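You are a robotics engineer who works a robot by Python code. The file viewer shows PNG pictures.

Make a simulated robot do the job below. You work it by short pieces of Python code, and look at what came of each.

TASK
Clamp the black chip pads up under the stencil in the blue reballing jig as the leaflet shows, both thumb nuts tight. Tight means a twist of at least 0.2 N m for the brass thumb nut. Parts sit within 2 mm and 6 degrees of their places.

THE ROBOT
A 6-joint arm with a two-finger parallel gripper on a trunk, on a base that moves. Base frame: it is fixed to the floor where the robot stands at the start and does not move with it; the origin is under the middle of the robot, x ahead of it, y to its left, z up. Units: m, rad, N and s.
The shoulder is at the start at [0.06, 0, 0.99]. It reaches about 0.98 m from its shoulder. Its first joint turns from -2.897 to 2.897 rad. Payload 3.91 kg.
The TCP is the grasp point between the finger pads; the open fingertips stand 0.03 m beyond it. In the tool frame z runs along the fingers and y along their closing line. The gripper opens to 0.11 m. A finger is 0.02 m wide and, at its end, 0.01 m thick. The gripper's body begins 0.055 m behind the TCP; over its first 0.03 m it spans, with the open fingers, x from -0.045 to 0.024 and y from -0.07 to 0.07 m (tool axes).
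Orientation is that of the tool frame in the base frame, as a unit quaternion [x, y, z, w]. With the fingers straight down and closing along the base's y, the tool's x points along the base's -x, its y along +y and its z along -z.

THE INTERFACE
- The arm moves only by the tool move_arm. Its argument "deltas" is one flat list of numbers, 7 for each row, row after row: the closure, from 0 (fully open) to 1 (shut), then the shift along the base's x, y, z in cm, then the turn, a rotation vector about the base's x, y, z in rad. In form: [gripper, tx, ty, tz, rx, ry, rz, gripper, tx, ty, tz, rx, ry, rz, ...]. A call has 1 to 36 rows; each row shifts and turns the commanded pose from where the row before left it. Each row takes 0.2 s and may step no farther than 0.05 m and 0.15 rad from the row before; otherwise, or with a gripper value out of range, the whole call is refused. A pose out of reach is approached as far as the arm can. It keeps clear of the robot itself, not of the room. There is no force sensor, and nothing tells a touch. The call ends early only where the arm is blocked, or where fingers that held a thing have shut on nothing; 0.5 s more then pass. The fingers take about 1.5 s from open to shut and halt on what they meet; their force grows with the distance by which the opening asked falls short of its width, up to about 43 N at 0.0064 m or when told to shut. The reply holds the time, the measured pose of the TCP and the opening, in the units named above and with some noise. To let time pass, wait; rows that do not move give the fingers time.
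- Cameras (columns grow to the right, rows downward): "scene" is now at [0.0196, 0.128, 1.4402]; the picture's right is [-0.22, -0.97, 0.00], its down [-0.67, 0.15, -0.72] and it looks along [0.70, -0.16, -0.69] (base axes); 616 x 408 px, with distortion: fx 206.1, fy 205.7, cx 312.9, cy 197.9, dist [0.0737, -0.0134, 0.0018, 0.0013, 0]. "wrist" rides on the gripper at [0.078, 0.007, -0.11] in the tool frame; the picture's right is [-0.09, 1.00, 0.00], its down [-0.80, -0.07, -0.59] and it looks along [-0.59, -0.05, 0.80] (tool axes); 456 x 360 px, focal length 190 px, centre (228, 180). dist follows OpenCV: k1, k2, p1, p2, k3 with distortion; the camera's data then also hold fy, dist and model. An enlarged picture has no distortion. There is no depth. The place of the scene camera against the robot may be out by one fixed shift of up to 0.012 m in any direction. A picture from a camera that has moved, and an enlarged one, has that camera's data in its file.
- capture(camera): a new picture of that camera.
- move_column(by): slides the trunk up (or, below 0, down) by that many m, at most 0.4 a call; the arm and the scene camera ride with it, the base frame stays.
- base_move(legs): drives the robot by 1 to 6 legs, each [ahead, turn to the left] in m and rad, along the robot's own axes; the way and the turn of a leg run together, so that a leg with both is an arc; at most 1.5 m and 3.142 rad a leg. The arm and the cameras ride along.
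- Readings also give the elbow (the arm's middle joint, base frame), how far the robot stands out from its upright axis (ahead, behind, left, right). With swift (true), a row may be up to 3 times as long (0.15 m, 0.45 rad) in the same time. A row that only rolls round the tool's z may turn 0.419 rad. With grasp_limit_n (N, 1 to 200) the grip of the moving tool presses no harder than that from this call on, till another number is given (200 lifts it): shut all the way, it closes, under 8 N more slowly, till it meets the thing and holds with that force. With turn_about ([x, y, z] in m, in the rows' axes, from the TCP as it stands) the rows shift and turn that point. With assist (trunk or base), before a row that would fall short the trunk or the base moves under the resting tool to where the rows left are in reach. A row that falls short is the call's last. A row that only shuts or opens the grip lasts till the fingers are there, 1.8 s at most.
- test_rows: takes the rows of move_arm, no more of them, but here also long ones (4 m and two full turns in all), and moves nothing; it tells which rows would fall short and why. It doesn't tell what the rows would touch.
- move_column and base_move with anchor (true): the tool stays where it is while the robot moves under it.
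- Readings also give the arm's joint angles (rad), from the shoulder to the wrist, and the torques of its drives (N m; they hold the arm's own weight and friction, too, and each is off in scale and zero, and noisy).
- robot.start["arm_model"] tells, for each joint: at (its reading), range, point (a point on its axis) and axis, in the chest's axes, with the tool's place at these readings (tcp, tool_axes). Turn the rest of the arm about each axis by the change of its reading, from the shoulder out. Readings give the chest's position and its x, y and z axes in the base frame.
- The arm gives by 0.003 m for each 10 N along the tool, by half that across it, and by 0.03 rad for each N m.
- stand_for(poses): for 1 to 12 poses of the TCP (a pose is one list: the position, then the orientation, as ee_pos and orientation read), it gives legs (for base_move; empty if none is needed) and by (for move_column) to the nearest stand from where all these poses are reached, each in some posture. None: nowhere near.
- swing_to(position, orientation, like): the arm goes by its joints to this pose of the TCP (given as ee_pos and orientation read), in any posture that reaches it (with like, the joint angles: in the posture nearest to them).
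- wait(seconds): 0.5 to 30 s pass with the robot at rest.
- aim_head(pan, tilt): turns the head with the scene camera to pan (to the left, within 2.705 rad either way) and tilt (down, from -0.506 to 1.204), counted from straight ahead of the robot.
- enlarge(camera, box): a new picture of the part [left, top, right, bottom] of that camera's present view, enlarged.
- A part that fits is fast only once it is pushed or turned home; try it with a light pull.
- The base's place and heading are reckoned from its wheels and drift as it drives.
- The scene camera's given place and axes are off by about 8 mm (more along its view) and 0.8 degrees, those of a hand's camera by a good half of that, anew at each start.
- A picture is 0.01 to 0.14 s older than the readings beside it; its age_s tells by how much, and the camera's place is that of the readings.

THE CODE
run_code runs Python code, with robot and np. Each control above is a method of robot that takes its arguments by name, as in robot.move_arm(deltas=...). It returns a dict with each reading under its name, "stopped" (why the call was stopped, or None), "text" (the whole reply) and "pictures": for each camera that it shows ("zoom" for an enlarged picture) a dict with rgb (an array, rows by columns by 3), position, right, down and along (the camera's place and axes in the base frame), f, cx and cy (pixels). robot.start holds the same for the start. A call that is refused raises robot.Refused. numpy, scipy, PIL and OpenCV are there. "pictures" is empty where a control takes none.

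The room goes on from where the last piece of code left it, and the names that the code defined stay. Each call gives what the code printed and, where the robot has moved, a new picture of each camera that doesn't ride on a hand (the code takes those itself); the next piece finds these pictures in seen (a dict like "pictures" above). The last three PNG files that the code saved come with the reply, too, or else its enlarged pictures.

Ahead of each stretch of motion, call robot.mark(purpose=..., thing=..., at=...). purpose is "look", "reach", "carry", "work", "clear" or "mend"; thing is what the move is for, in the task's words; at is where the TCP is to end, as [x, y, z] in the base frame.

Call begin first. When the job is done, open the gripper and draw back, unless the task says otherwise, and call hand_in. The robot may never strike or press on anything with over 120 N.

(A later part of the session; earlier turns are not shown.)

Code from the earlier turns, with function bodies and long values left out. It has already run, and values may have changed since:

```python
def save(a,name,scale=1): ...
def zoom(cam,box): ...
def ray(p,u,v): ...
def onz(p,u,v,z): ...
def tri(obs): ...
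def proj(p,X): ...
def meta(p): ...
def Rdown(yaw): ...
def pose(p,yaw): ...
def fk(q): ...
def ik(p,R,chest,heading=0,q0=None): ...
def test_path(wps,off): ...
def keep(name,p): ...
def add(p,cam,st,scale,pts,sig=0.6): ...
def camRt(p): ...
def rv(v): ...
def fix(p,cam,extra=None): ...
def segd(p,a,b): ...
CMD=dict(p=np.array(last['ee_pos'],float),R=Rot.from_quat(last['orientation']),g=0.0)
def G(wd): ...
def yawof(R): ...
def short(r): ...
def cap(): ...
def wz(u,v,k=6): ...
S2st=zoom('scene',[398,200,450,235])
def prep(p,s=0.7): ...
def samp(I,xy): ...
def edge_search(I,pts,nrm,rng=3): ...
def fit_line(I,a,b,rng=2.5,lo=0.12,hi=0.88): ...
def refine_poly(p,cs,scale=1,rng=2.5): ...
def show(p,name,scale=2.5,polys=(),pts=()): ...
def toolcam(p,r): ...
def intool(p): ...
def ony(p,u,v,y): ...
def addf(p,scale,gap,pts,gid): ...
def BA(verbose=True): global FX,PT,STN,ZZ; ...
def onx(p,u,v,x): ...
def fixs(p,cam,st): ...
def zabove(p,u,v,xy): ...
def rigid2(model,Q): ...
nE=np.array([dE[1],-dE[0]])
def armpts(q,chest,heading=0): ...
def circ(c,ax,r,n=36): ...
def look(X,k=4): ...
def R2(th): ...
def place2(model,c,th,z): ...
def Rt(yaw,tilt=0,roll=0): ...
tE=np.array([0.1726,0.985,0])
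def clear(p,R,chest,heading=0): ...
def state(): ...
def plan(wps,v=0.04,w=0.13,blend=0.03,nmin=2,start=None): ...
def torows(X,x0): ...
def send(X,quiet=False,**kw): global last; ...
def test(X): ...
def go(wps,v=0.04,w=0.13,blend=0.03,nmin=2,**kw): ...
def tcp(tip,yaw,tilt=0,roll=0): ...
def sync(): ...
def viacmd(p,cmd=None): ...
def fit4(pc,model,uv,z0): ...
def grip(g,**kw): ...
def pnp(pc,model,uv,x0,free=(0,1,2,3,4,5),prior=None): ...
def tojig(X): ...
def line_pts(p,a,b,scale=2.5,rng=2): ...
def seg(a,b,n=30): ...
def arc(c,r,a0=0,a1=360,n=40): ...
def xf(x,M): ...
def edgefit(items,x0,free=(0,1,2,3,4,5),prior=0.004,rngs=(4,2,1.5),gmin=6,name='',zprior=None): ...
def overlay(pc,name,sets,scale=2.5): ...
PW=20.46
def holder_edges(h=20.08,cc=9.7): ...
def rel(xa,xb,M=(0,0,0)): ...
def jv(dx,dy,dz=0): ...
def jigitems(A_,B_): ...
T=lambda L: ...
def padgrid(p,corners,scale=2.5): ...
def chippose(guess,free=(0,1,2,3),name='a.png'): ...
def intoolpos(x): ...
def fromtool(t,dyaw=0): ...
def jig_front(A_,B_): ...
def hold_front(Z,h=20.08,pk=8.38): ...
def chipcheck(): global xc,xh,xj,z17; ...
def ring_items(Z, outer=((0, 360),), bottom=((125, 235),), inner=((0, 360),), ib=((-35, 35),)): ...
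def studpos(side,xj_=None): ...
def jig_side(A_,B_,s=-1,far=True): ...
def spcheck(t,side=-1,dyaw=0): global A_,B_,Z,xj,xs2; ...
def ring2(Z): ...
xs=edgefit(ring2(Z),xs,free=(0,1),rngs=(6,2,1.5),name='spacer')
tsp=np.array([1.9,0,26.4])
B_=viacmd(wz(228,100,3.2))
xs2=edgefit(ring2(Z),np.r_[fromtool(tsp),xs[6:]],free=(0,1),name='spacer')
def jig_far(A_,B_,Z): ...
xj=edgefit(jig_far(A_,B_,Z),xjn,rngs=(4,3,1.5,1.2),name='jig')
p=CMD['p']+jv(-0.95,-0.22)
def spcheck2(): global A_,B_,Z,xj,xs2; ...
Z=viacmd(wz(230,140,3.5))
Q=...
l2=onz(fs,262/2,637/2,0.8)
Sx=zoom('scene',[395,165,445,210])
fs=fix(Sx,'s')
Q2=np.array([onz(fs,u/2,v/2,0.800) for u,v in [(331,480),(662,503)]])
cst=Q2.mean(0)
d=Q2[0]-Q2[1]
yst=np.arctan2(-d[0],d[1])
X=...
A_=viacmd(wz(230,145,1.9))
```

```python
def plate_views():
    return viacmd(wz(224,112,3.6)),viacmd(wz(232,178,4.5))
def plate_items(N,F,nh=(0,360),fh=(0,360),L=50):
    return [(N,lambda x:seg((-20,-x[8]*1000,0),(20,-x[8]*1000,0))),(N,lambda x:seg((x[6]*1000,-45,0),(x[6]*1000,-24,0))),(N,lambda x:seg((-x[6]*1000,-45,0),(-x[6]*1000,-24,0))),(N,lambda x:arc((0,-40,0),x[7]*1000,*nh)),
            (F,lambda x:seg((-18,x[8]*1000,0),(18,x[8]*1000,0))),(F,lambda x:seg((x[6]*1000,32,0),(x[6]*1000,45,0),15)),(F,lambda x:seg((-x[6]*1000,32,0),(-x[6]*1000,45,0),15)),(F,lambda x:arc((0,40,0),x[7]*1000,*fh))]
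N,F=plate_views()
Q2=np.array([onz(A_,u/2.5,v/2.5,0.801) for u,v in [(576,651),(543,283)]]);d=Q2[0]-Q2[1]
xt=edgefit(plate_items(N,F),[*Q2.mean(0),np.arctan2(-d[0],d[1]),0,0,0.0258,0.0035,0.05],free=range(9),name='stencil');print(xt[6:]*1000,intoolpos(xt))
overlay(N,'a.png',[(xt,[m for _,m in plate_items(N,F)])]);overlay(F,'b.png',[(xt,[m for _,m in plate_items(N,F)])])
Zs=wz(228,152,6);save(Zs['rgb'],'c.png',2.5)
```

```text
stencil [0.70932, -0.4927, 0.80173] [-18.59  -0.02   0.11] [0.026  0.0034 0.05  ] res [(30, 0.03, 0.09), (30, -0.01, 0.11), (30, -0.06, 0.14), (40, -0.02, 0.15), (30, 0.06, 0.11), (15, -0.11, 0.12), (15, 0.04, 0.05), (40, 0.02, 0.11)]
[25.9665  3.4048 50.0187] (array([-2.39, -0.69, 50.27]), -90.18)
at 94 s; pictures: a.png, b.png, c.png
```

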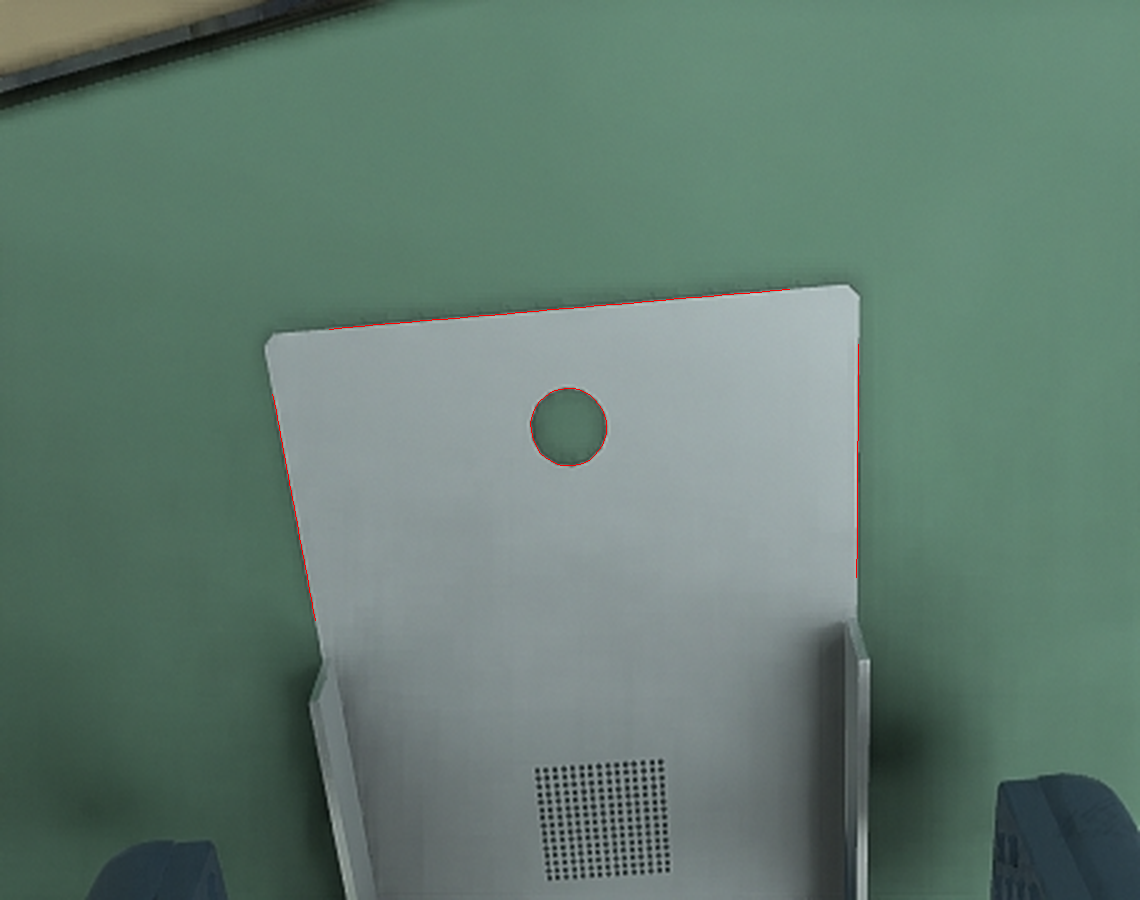

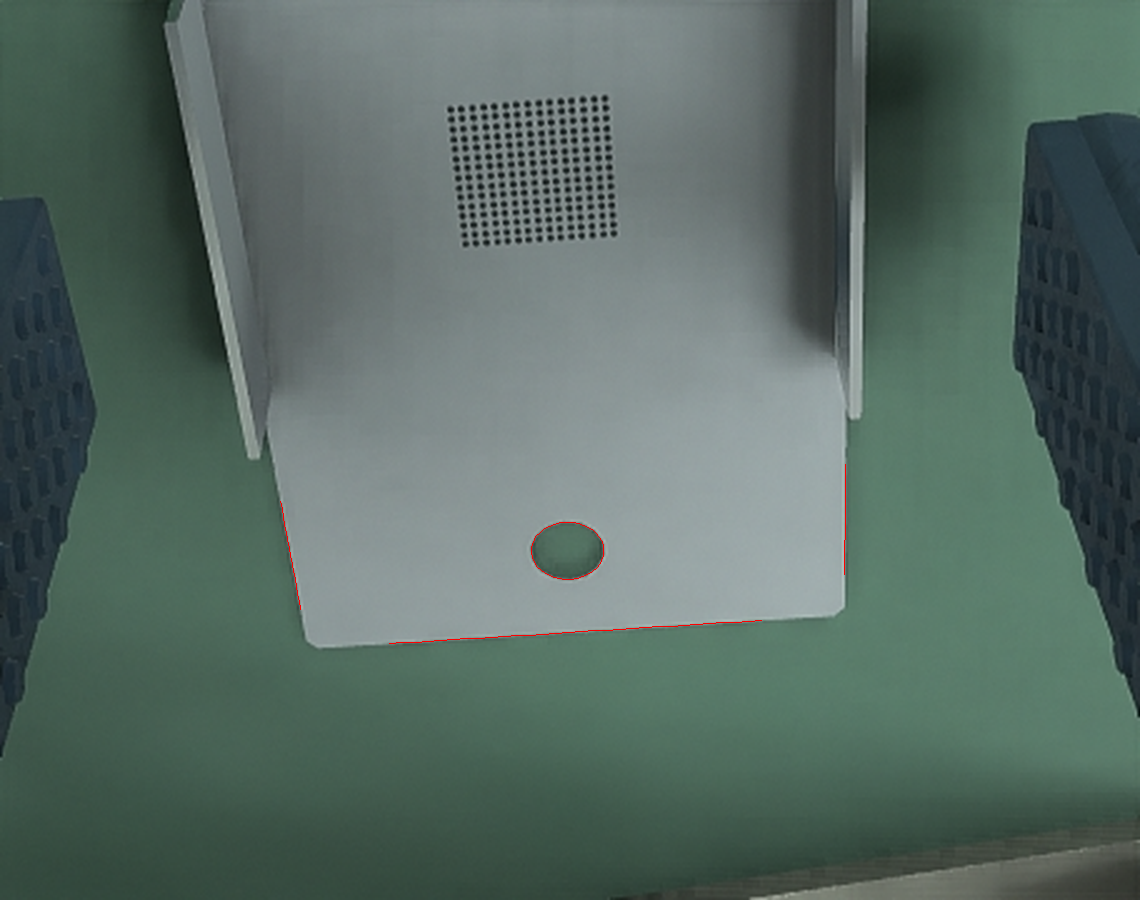

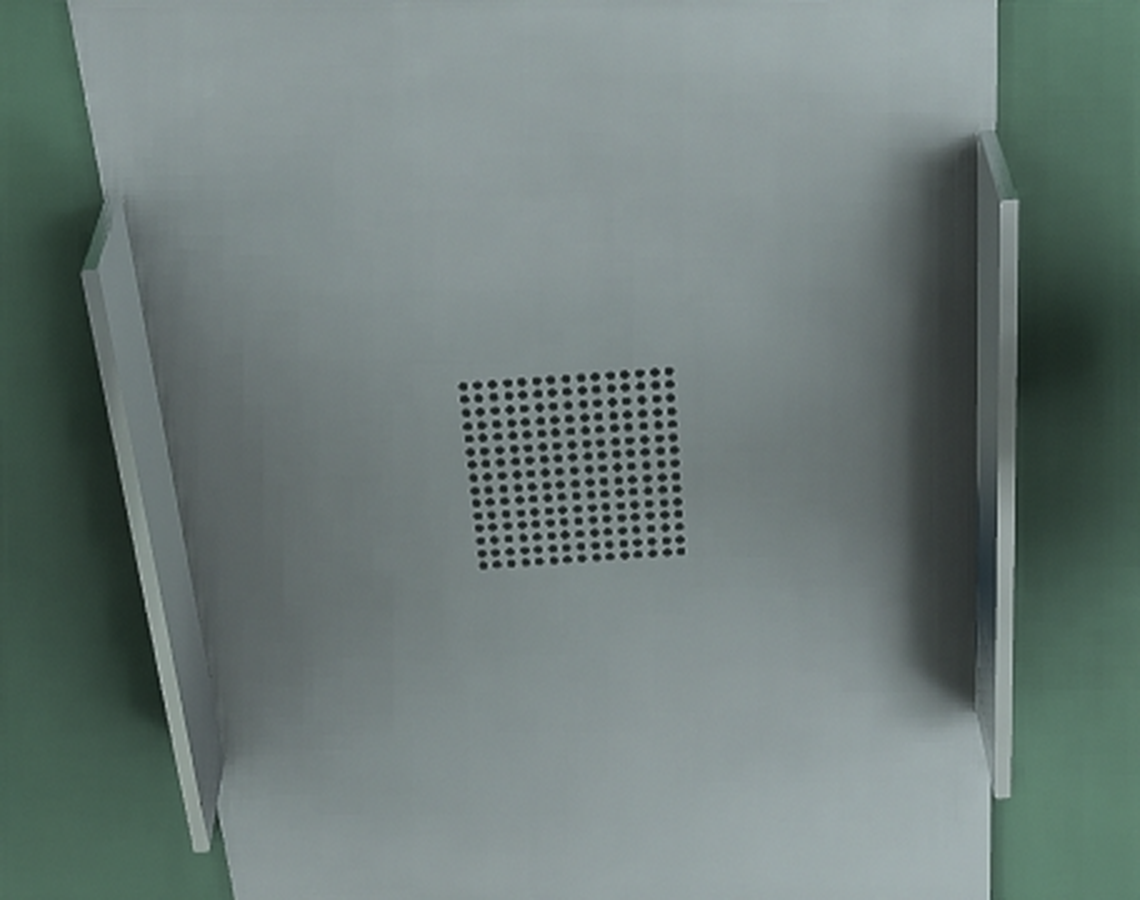

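```python
p=np.r_[xt[:2],xt[2]+0.033]-0.0003*np.r_[(xt[:2]-CMD['p'][:2])/np.linalg.norm(xt[:2]-CMD['p'][:2]),0]
r=go([(p+[0,0,0.011],xt[3]+np.pi/2,G(0.062)),(p,None,G(0.059))],v=0.009,blend=0.004)
def plate_views(): return viacmd(wz(224,116,3.4)),viacmd(wz(232,186,4.5))
N,F=plate_views();xt0=xt.copy()
xt=edgefit(plate_items(N,F),xt,rngs=(7,3,1.5),name='stencil');t,a=intoolpos(xt);print(t,a)
overlay(N,'a.png',[(xt,[m for _,m in plate_items(N,F)])])
assert np.linalg.norm(xt[:3]-xt0[:3])<0.002
r=grip(1.0,grasp_limit_n=16)
N,F=plate_views();xt=edgefit(plate_items(N,F),xt,rngs=(5,3,1.5),name='stencil');tst,ast=intoolpos(xt);print(tst,ast)
overlay(F,'b.png',[(xt,[m for _,m in plate_items(N,F)])])
```

```text
t=95.7 stop=None pos=[0.7067, -0.4937, 0.8342] cmd=[ 0.7091 -0.4929  0.8347] ypr=[71.61  0.29 -0.21] cmdyaw=71.41 gap=0.0587 q=[0.737, 1.005, 0.0, 1.031, -0.003, 1.101, -1.974] tau=[0.17, -28.68, -0.04, -9.33, -0.12, 0.03, 0.09] chest=[0.1207, -0.024, 0.9896]
stencil [0.70941, -0.49326, 0.80063] [-18.75  -0.03   0.14] [0.026  0.0034 0.05  ] res [(30, 0.05, 0.09), (30, 0.08, 0.13), (30, -0.01, 0.17), (40, -0.03, 0.12), (30, 0.06, 0.1), (15, -0.16, 0.08), (15, 0.16, 0.15), (40, 0.0, 0.11)]
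[ 0.22 -0.35 34.09] -90.16
t=97.2 stop=None pos=[0.7072, -0.4938, 0.8341] cmd=[ 0.7091 -0.4929  0.8347] ypr=[71.61  0.23 -0.12] cmdyaw=71.41 gap=0.0512 q=[0.735, 1.007, 0.0, 1.028, -0.003, 1.103, -1.974] tau=[-0.06, -28.66, 0.12, -9.19, -0.06, 0.04, 0.08] chest=[0.1207, -0.0241, 0.9896]
stencil [0.70908, -0.49314, 0.80076] [-18.74  -0.04   0.14] [0.026  0.0034 0.05  ] res [(30, 0.03, 0.08), (30, 0.02, 0.11), (30, -0.05, 0.16), (40, -0.02, 0.12), (30, 0.03, 0.1), (15, -0.16, 0.1), (15, 0.12, 0.15), (40, 0.01, 0.12)]
[ 0.21  0.   33.97] -90.15
at 97 s; pictures: scene, a.png, b.png
```

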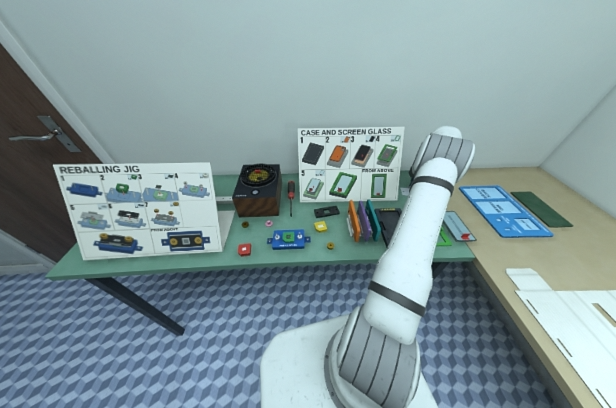

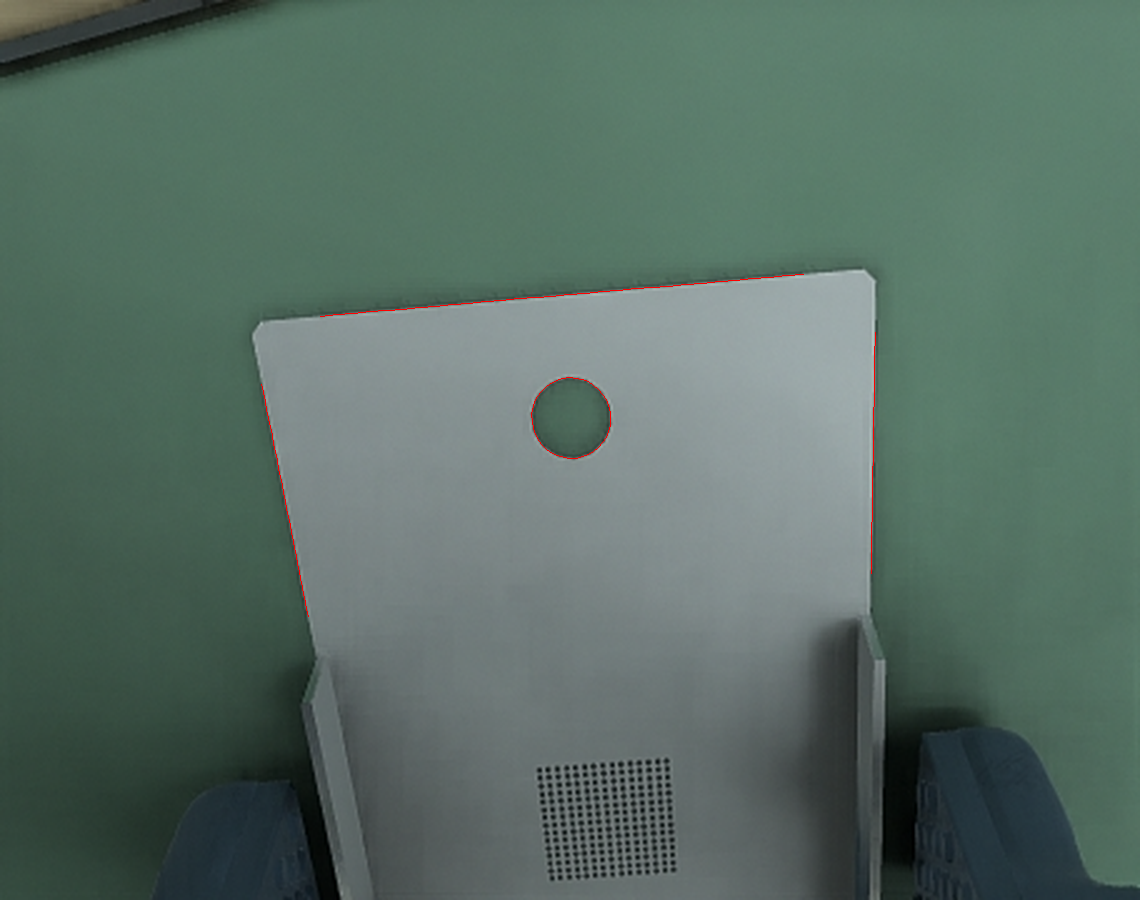

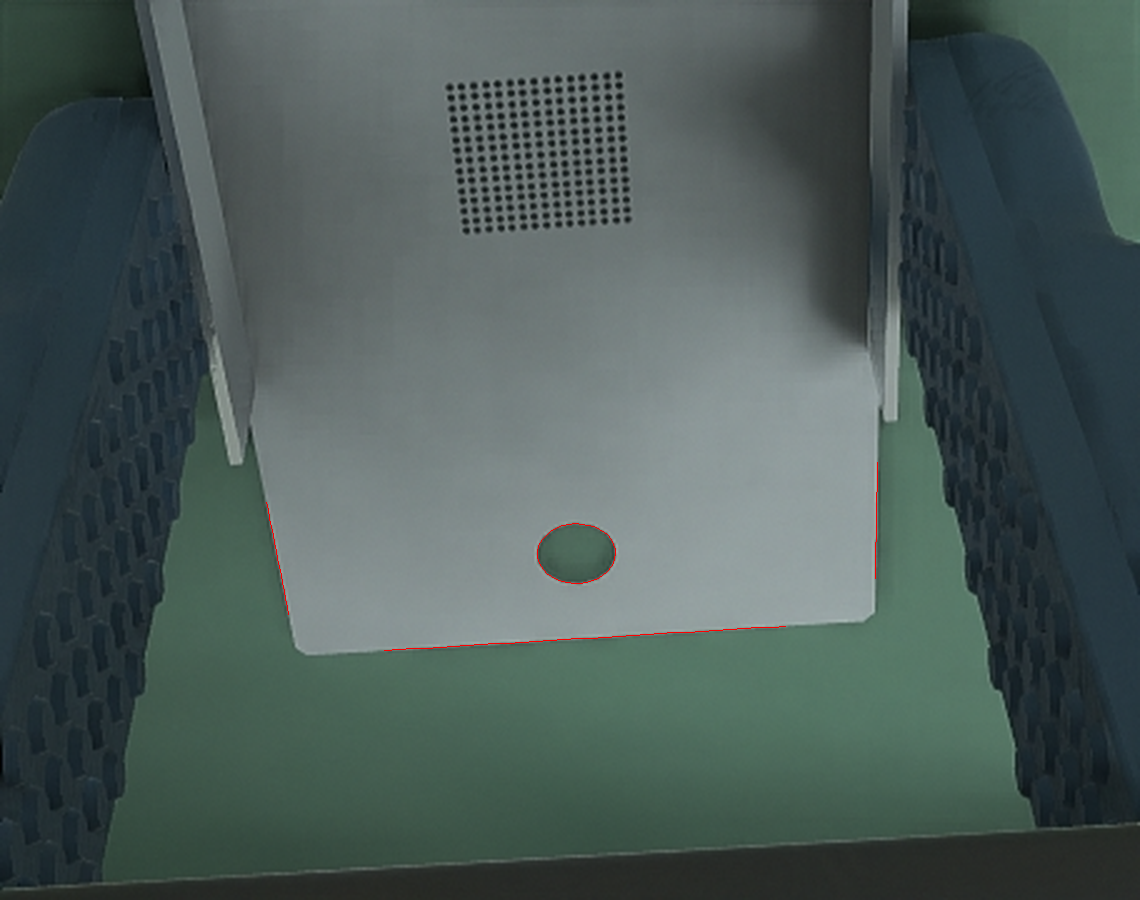

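```python
xjn=np.array([0.5674,0.0882,0.8160,np.radians(-10.14),0,0]);y90=xjn[3]+np.radians(90.15)
ps=xjn[:3]+[0,0,0.0285]-Rt(y90).apply(tst/1000)
robot.mark(purpose='carry',thing='stencil',at=[float(a) for a in ps-[0,0,0.02]])
X=plan([(CMD['p']+[0,0,0.06],),([0.635,-0.47,0.95],),([0.585,-0.25,0.965],y90),([*(ps[:2]+[0,-0.03]),0.945],),(ps+[0,0,0.025],),(ps+[0,0,0.003],)],v=0.04,blend=0.03)
print(test(X),len(X));r=send(X)
def jig_under(A_,N): return [(A_,seg((36,-50,0),(36,-5,0))),(A_,seg((-36,-50,0),(-36,-5,0))),(N,seg((-30,-56,0),(30,-56,0))),(N,seg((36,-50,0),(36,-10,0))),(N,seg((-36,-50,0),(-36,-10,0)))]
def platecheck(t,ext,extra=lambda A_,N,F:[],itemsf=plate_items,dz=0):
    global xj,xt,A_,N,F
    A_=viacmd(wz(230,140,2.0));N,F=plate_views()
    it=jig_under(A_,N)+extra(A_,N,F)
    xj=edgefit(it,xjn,rngs=(5,3,1.5,1.2),name='jig',prior=0.002)
    xt=edgefit(itemsf(N,F),np.r_[fromtool(t,np.radians(-90.15)),ext],rngs=(3,1.5),name='plate');print(intoolpos(xt))
    print('centre',rel(xt,xj,(0,0,dz)),'holes',rel(xt,xj,(0,-0.04,dz))[0],rel(xt,xj,(0,0.04,dz))[0])
    sets=[(xj,[m for _,m in it]+[arc((0,s*40,28),2) for s in (1,-1)]),(xt,[m for _,m in itemsf(N,F)])]
    overlay(A_,'a.png',sets);overlay(N,'b.png',sets);overlay(F,'c.png',sets)
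ext_st=xt[6:].copy();platecheck(tst,ext_st)
```

```text
every row is in reach 22
t=102.2 stop=None pos=[0.5654, 0.088, 0.88] cmd=[0.5674 0.0884 0.8815] ypr=[80.18 -0.03 -0.32] cmdyaw=80.01 gap=0.0512 q=[-0.278, 0.293, 0.0, 2.217, -0.007, 0.628, -1.108] tau=[0.57, -15.67, 0.09, -6.79, -0.15, 0.13, 0.06] chest=[0.1205, -0.024, 0.9896]
jig [0.56812, 0.08797, 0.81581] [-10.27   0.     0.  ] [] res [(30, -0.02, 0.07), (30, 0.02, 0.13), (30, -0.02, 0.16), (30, 0.02, 0.11), (30, -0.04, 0.12)]
plate [0.56735, 0.08807, 0.84773] [-10.16  -0.01   0.02] [0.026  0.0034 0.05  ] res [(30, 0.06, 0.23), (30, -0.03, 0.09), (30, -0.06, 0.73), (40, 0.25, 0.24), (30, 0.09, 0.1), (15, 0.07, 0.08), (15, -0.05, 0.12), (40, 0.07, 0.21)]
(array([ 0.34,  0.03, 33.74]), -90.17)
centre (array([-0.77, -0.03, 31.91]), array([ 0.11, -0.01,  0.02])) holes [ -0.69 -40.03  31.9 ] [-0.85 39.97 31.93]
at 102 s; pictures: scene, a.png, b.png, c.png
```

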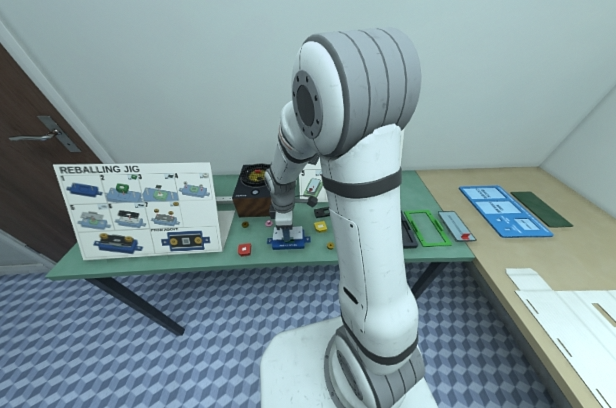

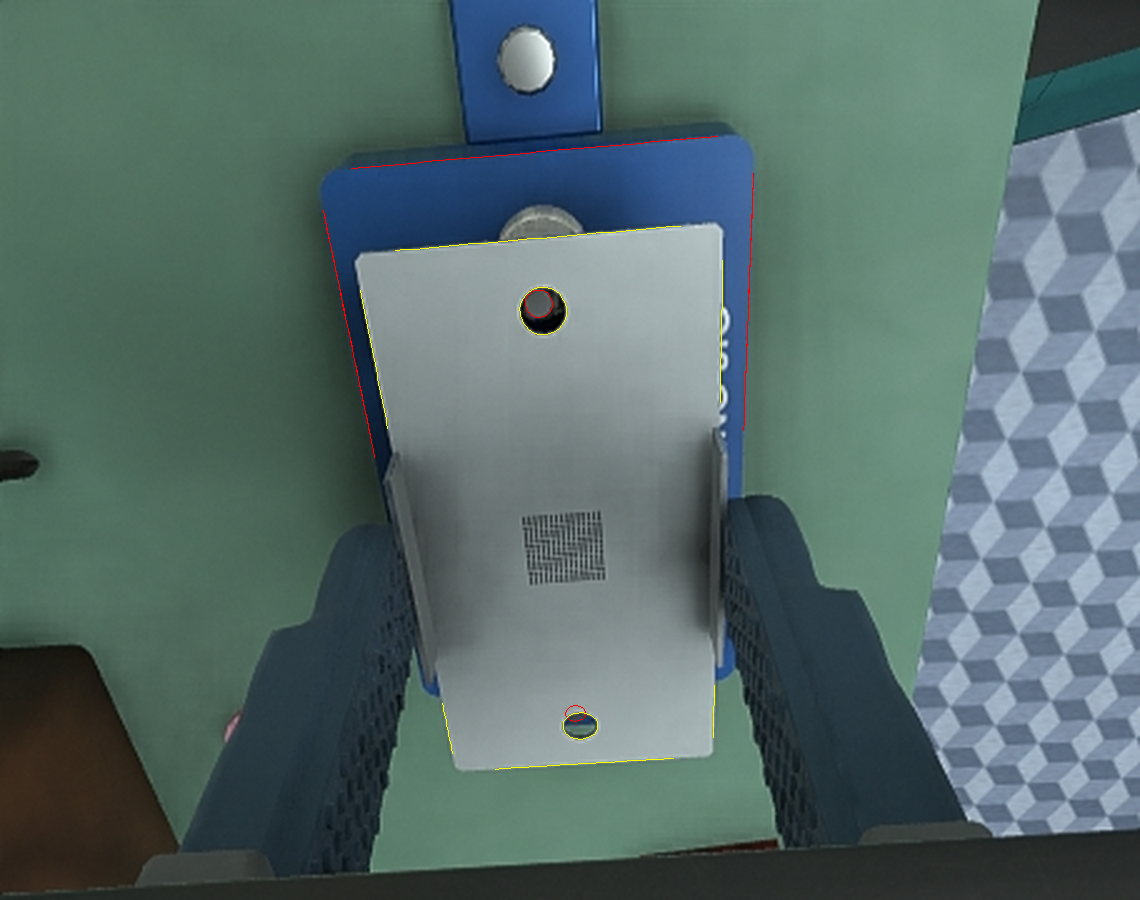

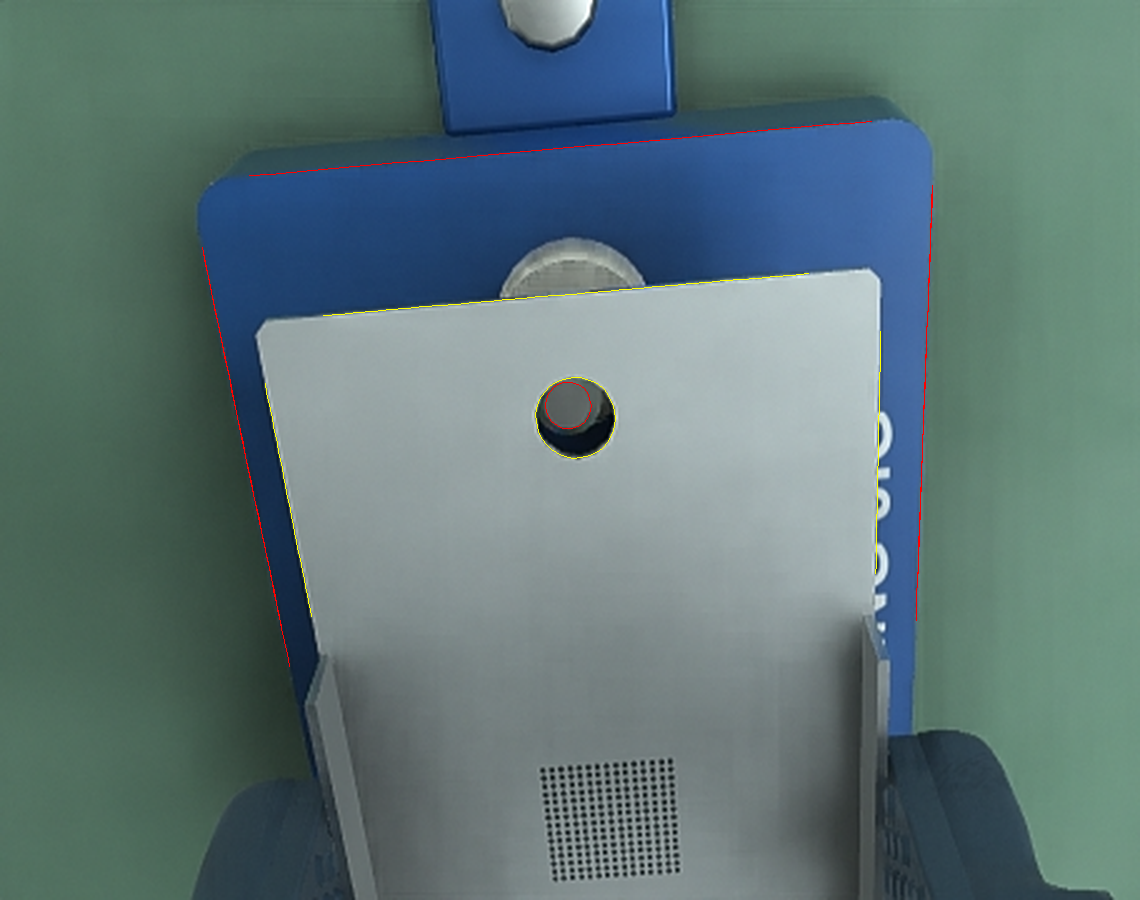

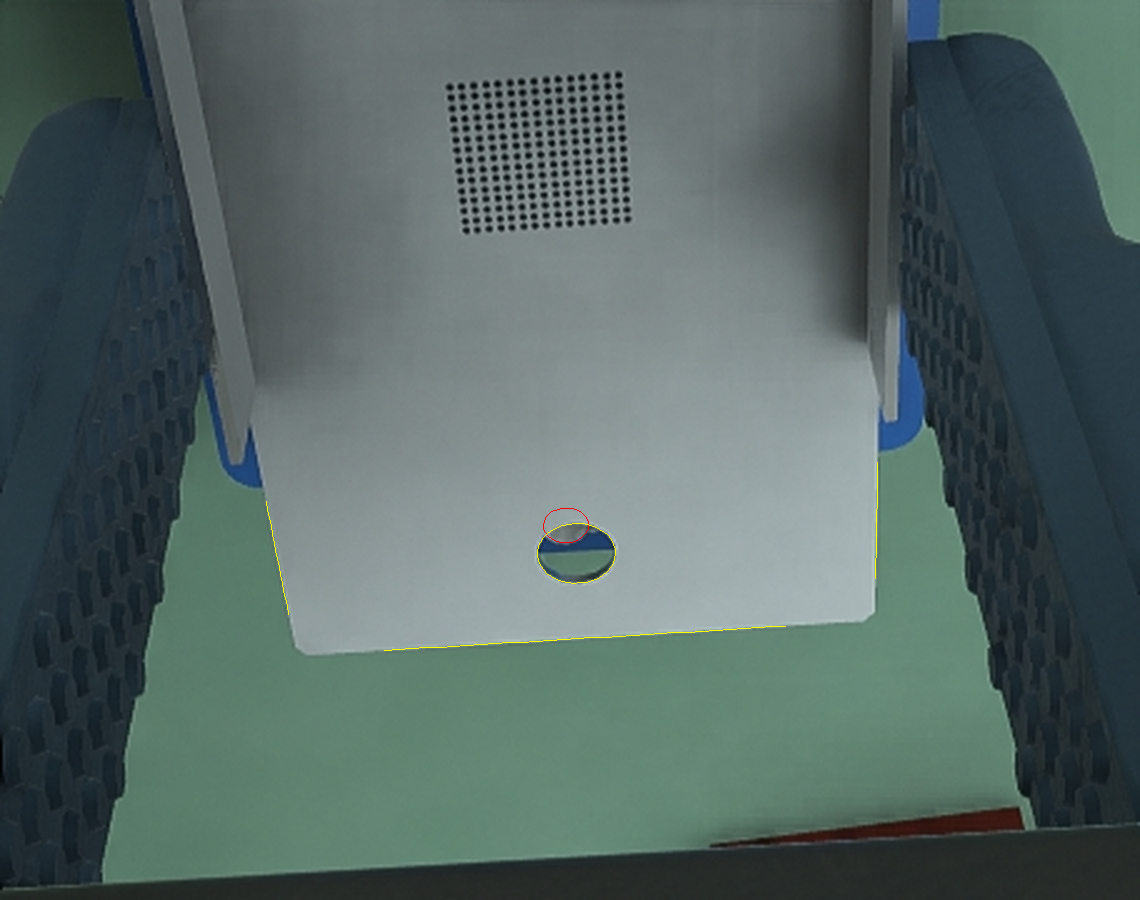

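```python
p=CMD['p']+jv(0.5,0.0)
r=go([(p+[0,0,-0.0015],),(p+[0,0,-0.008],)],v=0.003,blend=0.001)
def st_items(N,F): 
    L=plate_items(N,F,nh=(190,350),fh=(200,340));return L[:2]+L[3:]
tops=lambda A_,N,F:[(N,arc((0,-40,28),2.0,n=24)),(F,arc((0,40,28),2.0,n=24))]
platecheck(tst,ext_st,tops,st_items)
```

```text
t=103.4 stop=None pos=[0.5673, 0.0874, 0.8723] cmd=[0.5679 0.0883 0.8735] ypr=[80.18 -0.01 -0.16] cmdyaw=80.01 gap=0.0512 q=[-0.274, 0.312, 0.0, 2.22, -0.007, 0.607, -1.11] tau=[-0.18, -15.62, 0.22, -6.56, -0.15, -0.01, 0.1] chest=[0.1208, -0.024, 0.9896]
jig [0.5676, 0.0886, 0.81643] [-10.33   0.06   0.09] [] res [(30, 0.04, 0.11), (30, 0.02, 0.08), (30, 0.02, 0.16), (30, 0.05, 0.1), (30, -0.0, 0.13), (24, 0.11, 0.23), (19, -0.05, 0.38)]
plate [0.56784, 0.088, 0.83971] [-10.16  -0.04   0.  ] [0.026  0.0034 0.05  ] res [(30, -0.06, 0.23), (30, -0.04, 0.09), (40, 0.02, 0.18), (30, 0.16, 0.1), (15, -0.06, 0.12), (15, -0.03, 0.15), (40, -0.13, 0.16)]
(array([ 0.33,  0.03, 33.76]), -90.17)
centre (array([ 0.32, -0.51, 23.28]), array([ 0.17, -0.1 , -0.09])) holes [  0.44 -40.51  23.34] [ 0.2  39.49 23.22]
at 103 s; pictures: scene, a.png, b.png, c.png
```

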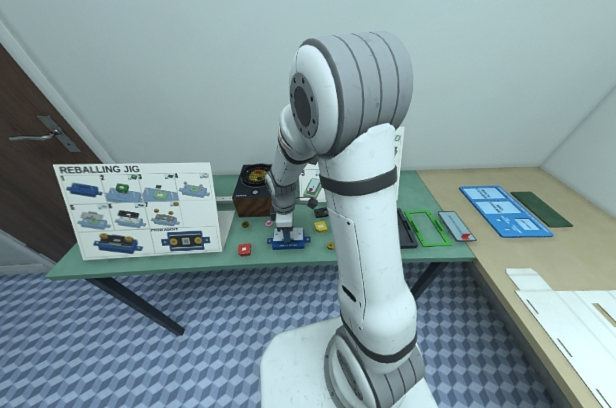

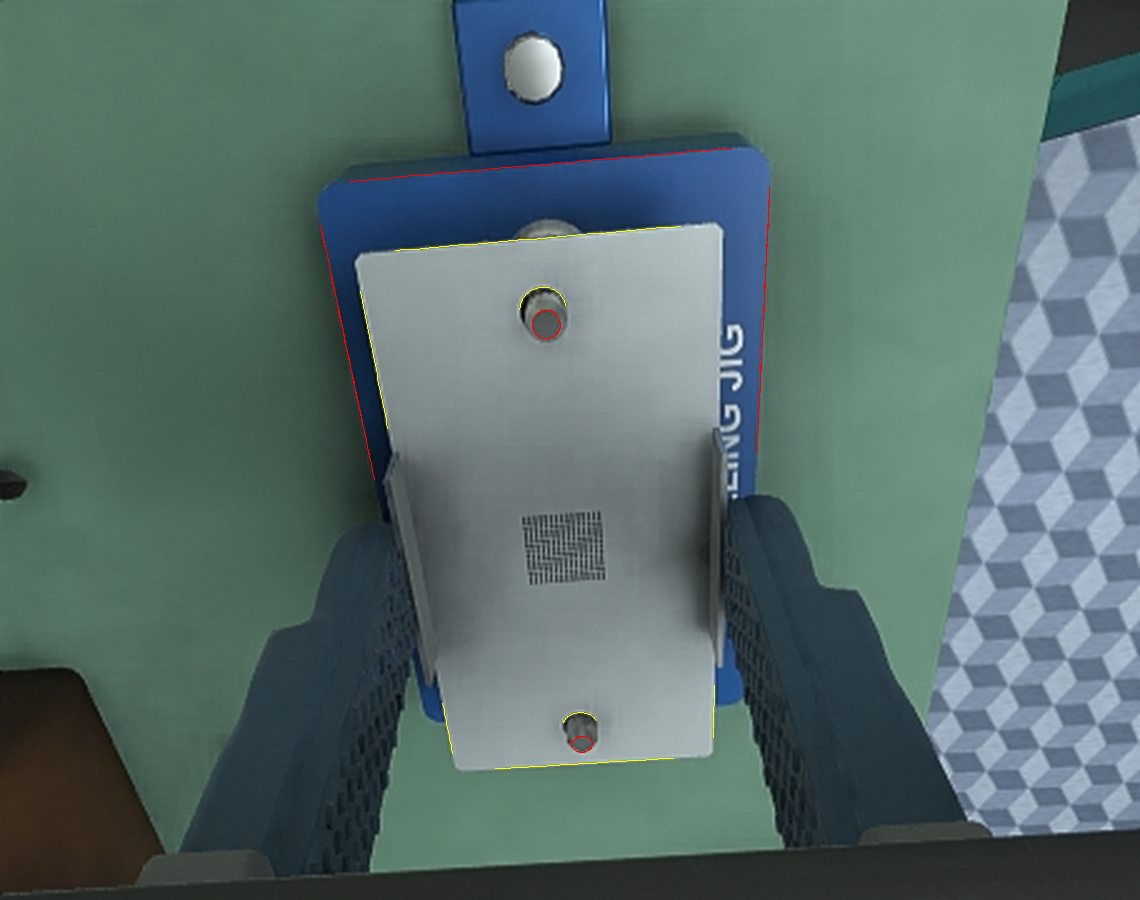

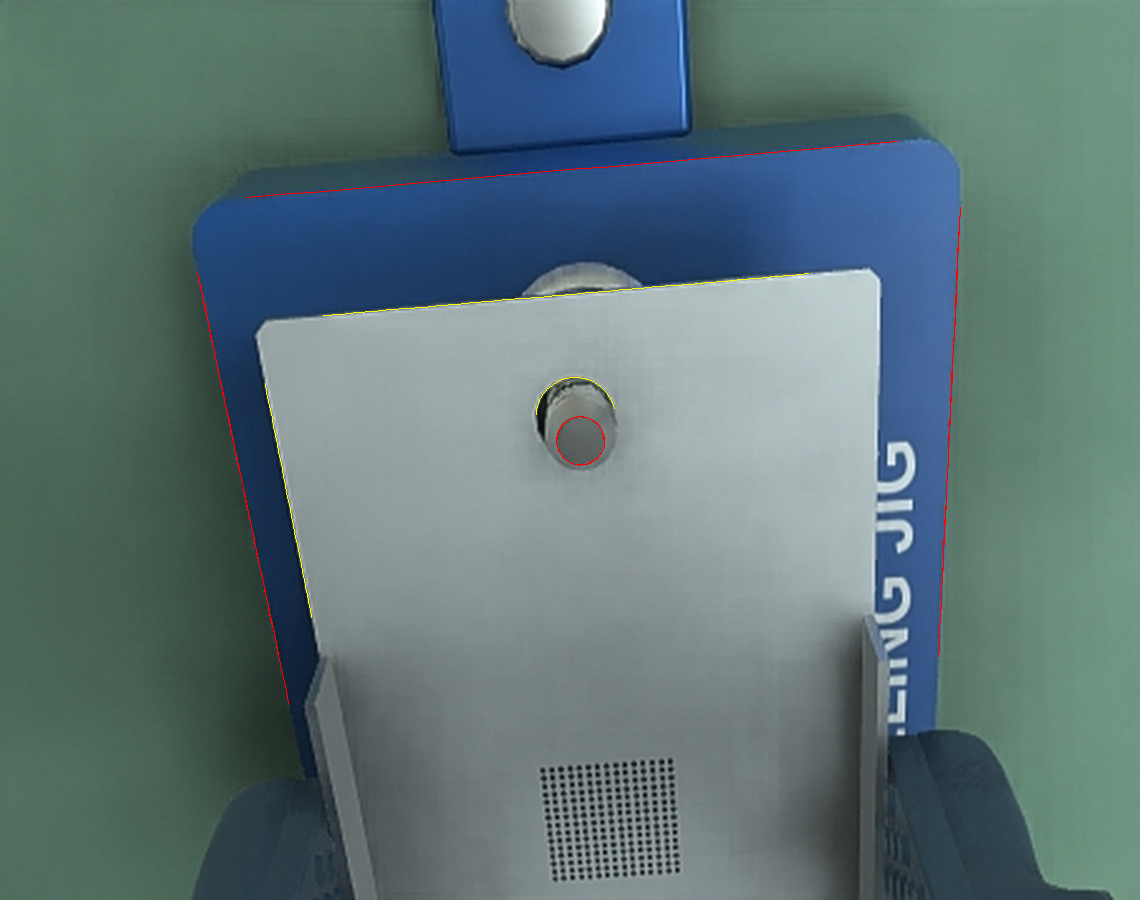

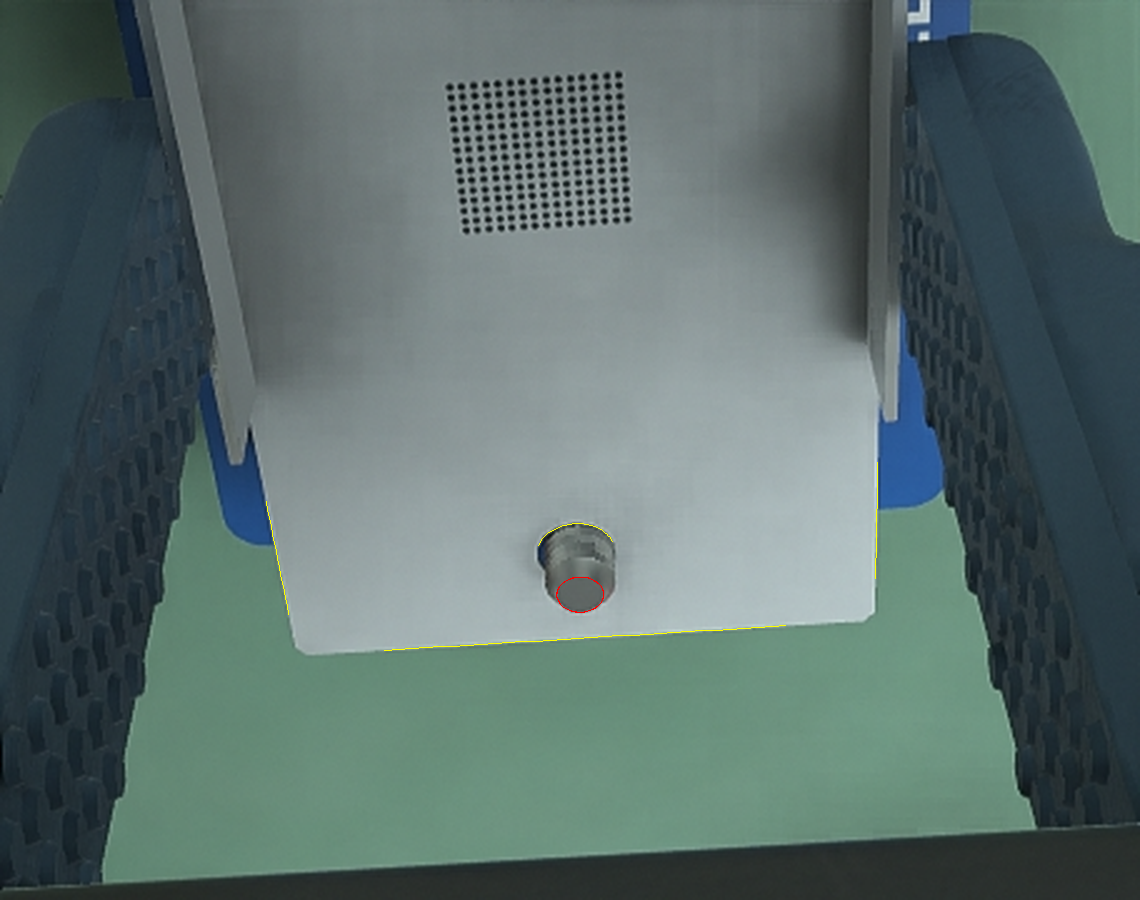

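```python
p=CMD['p']+jv(-0.2,0.35)
r=go([(p+[0,0,-0.003],CMD['yaw']-np.radians(0.1)),(p+[0,0,-0.0146],)],v=0.005,blend=0.001)
platecheck(tst,ext_st,tops,st_items)
```

```text
t=105.0 stop=None pos=[0.566, 0.089, 0.8575] cmd=[0.5678 0.0887 0.8589] ypr=[80.18 -0.03 -0.32] cmdyaw=79.91 gap=0.0513 q=[-0.278, 0.342, 0.0, 2.229, -0.007, 0.567, -1.105] tau=[0.04, -16.03, 0.15, -6.14, -0.12, -0.02, 0.1] chest=[0.1204, -0.0241, 0.9894]
jig [0.568, 0.0877, 0.81614] [-10.43   0.08   0.01] [] res [(30, 0.05, 0.09), (30, 0.02, 0.14), (30, -0.07, 0.15), (30, 0.1, 0.08), (30, -0.06, 0.14), (24, -0.47, 0.4), (20, -0.17, 0.38)]
plate [0.56775, 0.08807, 0.82764] [-10.36  -0.02  -1.34] [0.026  0.0034 0.05  ] res [(30, 0.15, 0.27), (30, 0.07, 0.13), (33, 0.14, 0.64), (4, -0.85, 0.93), (15, -0.6, 0.05), (15, 1.2, 0.06), (16, -0.89, 1.05)]
(array([ 0.63, -0.06, 31.23]), -90.27)
centre (array([-0.33,  0.32, 11.5 ]), array([ 0.06, -0.09, -1.35])) holes [ -0.29 -39.67  12.44] [-0.38 40.31 10.56]
at 105 s; pictures: scene, a.png, b.png, c.png
```

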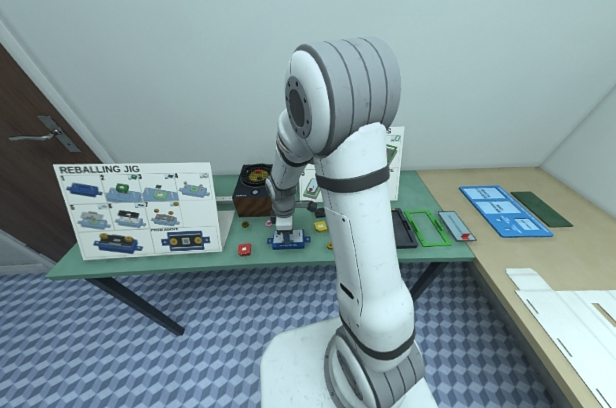

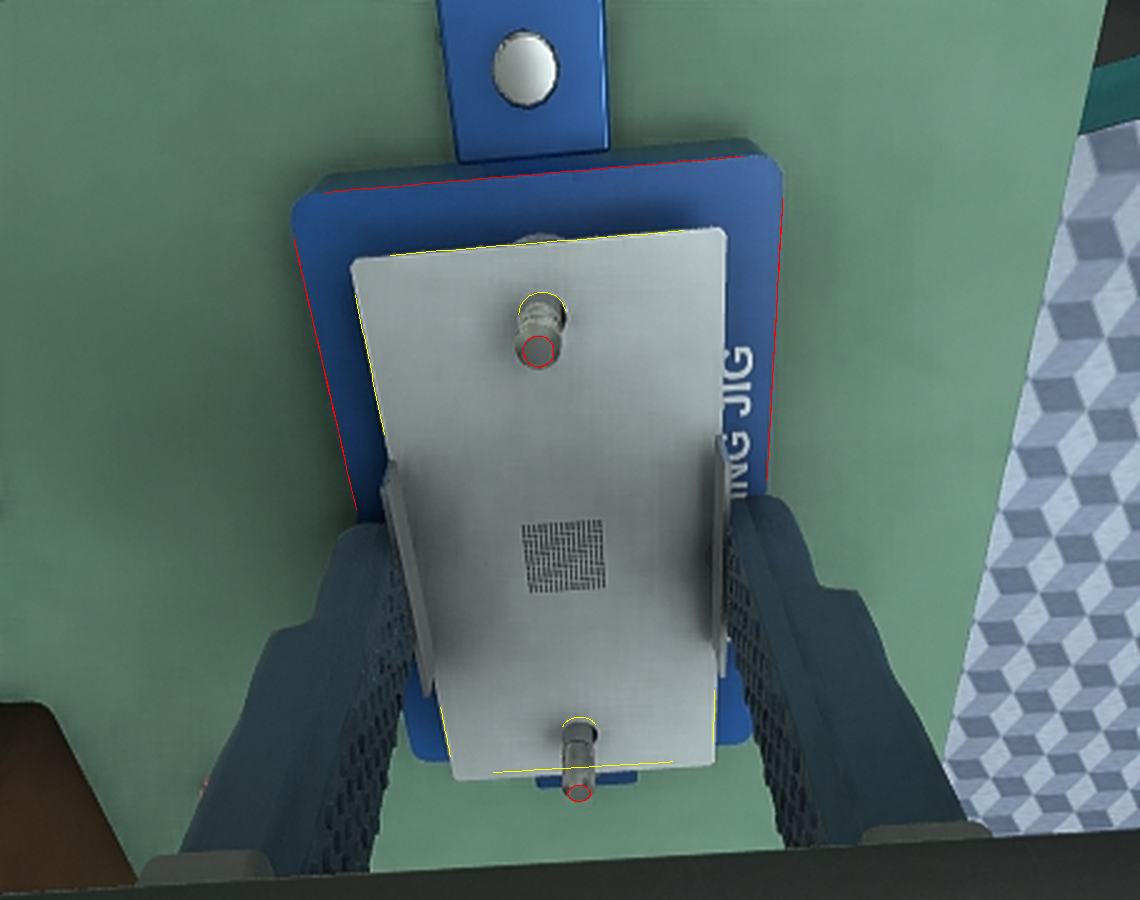

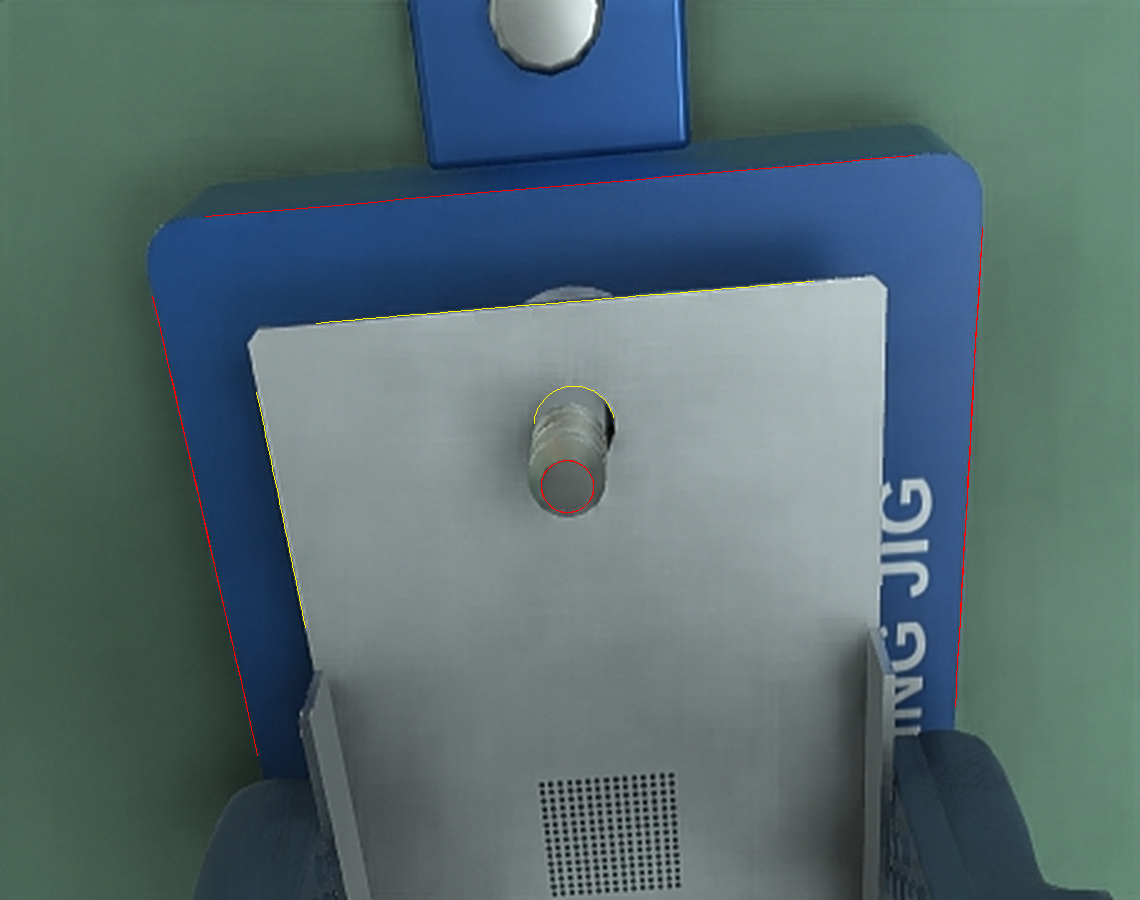

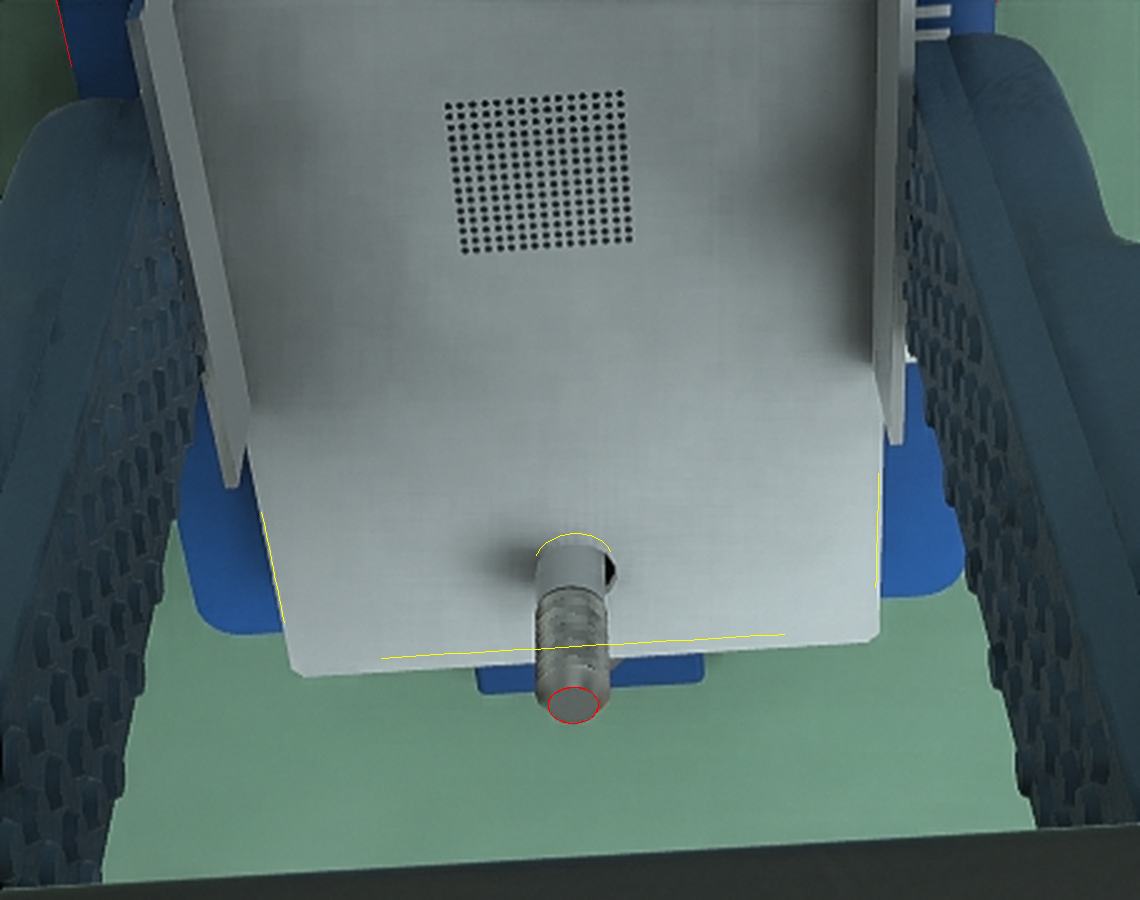

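```python
def st_items(N,F):
    return [(N,seg((-20,-50,0),(20,-50,0))),(N,seg((26,-45,0),(26,-24,0))),(N,seg((-26,-47,0),(-26,-33,0))),(F,seg((-20,50,0),(-6,50,0))),(F,seg((6,50,0),(20,50,0))),(F,seg((26,32,0),(26,45,0),15)),(F,seg((-26,32,0),(-26,45,0),15))]
tst=np.array([0.5,0,30.8]);platecheck(tst,ext_st,tops,st_items)
S=zoom('scene',[266,222,308,254]);save(S['rgb'],'c.png',2)
```

```text
jig [0.56801, 0.0877, 0.81614] [-10.43   0.08   0.01] [] res [(30, 0.01, 0.08), (30, 0.04, 0.14), (30, -0.05, 0.16), (30, 0.1, 0.08), (30, -0.06, 0.13), (24, -0.42, 0.41), (20, -0.16, 0.37)]
plate [0.56773, 0.08826, 0.82809] [-10.23  -0.06  -0.02] [0.026  0.0034 0.05  ] res [(30, -0.05, 0.19), (30, -0.02, 0.09), (30, -0.01, 0.13), (30, -0.04, 0.13), (30, 0.04, 0.12), (15, -0.05, 0.14), (15, 0.0, 0.13)]
(array([ 0.44, -0.01, 30.78]), -90.14)
centre (array([-0.39,  0.5 , 11.95]), array([ 0.2 , -0.14, -0.03])) holes [ -0.25 -39.5   11.97] [-0.52 40.5  11.93]
at 105 s; pictures: a.png, b.png, c.png
```

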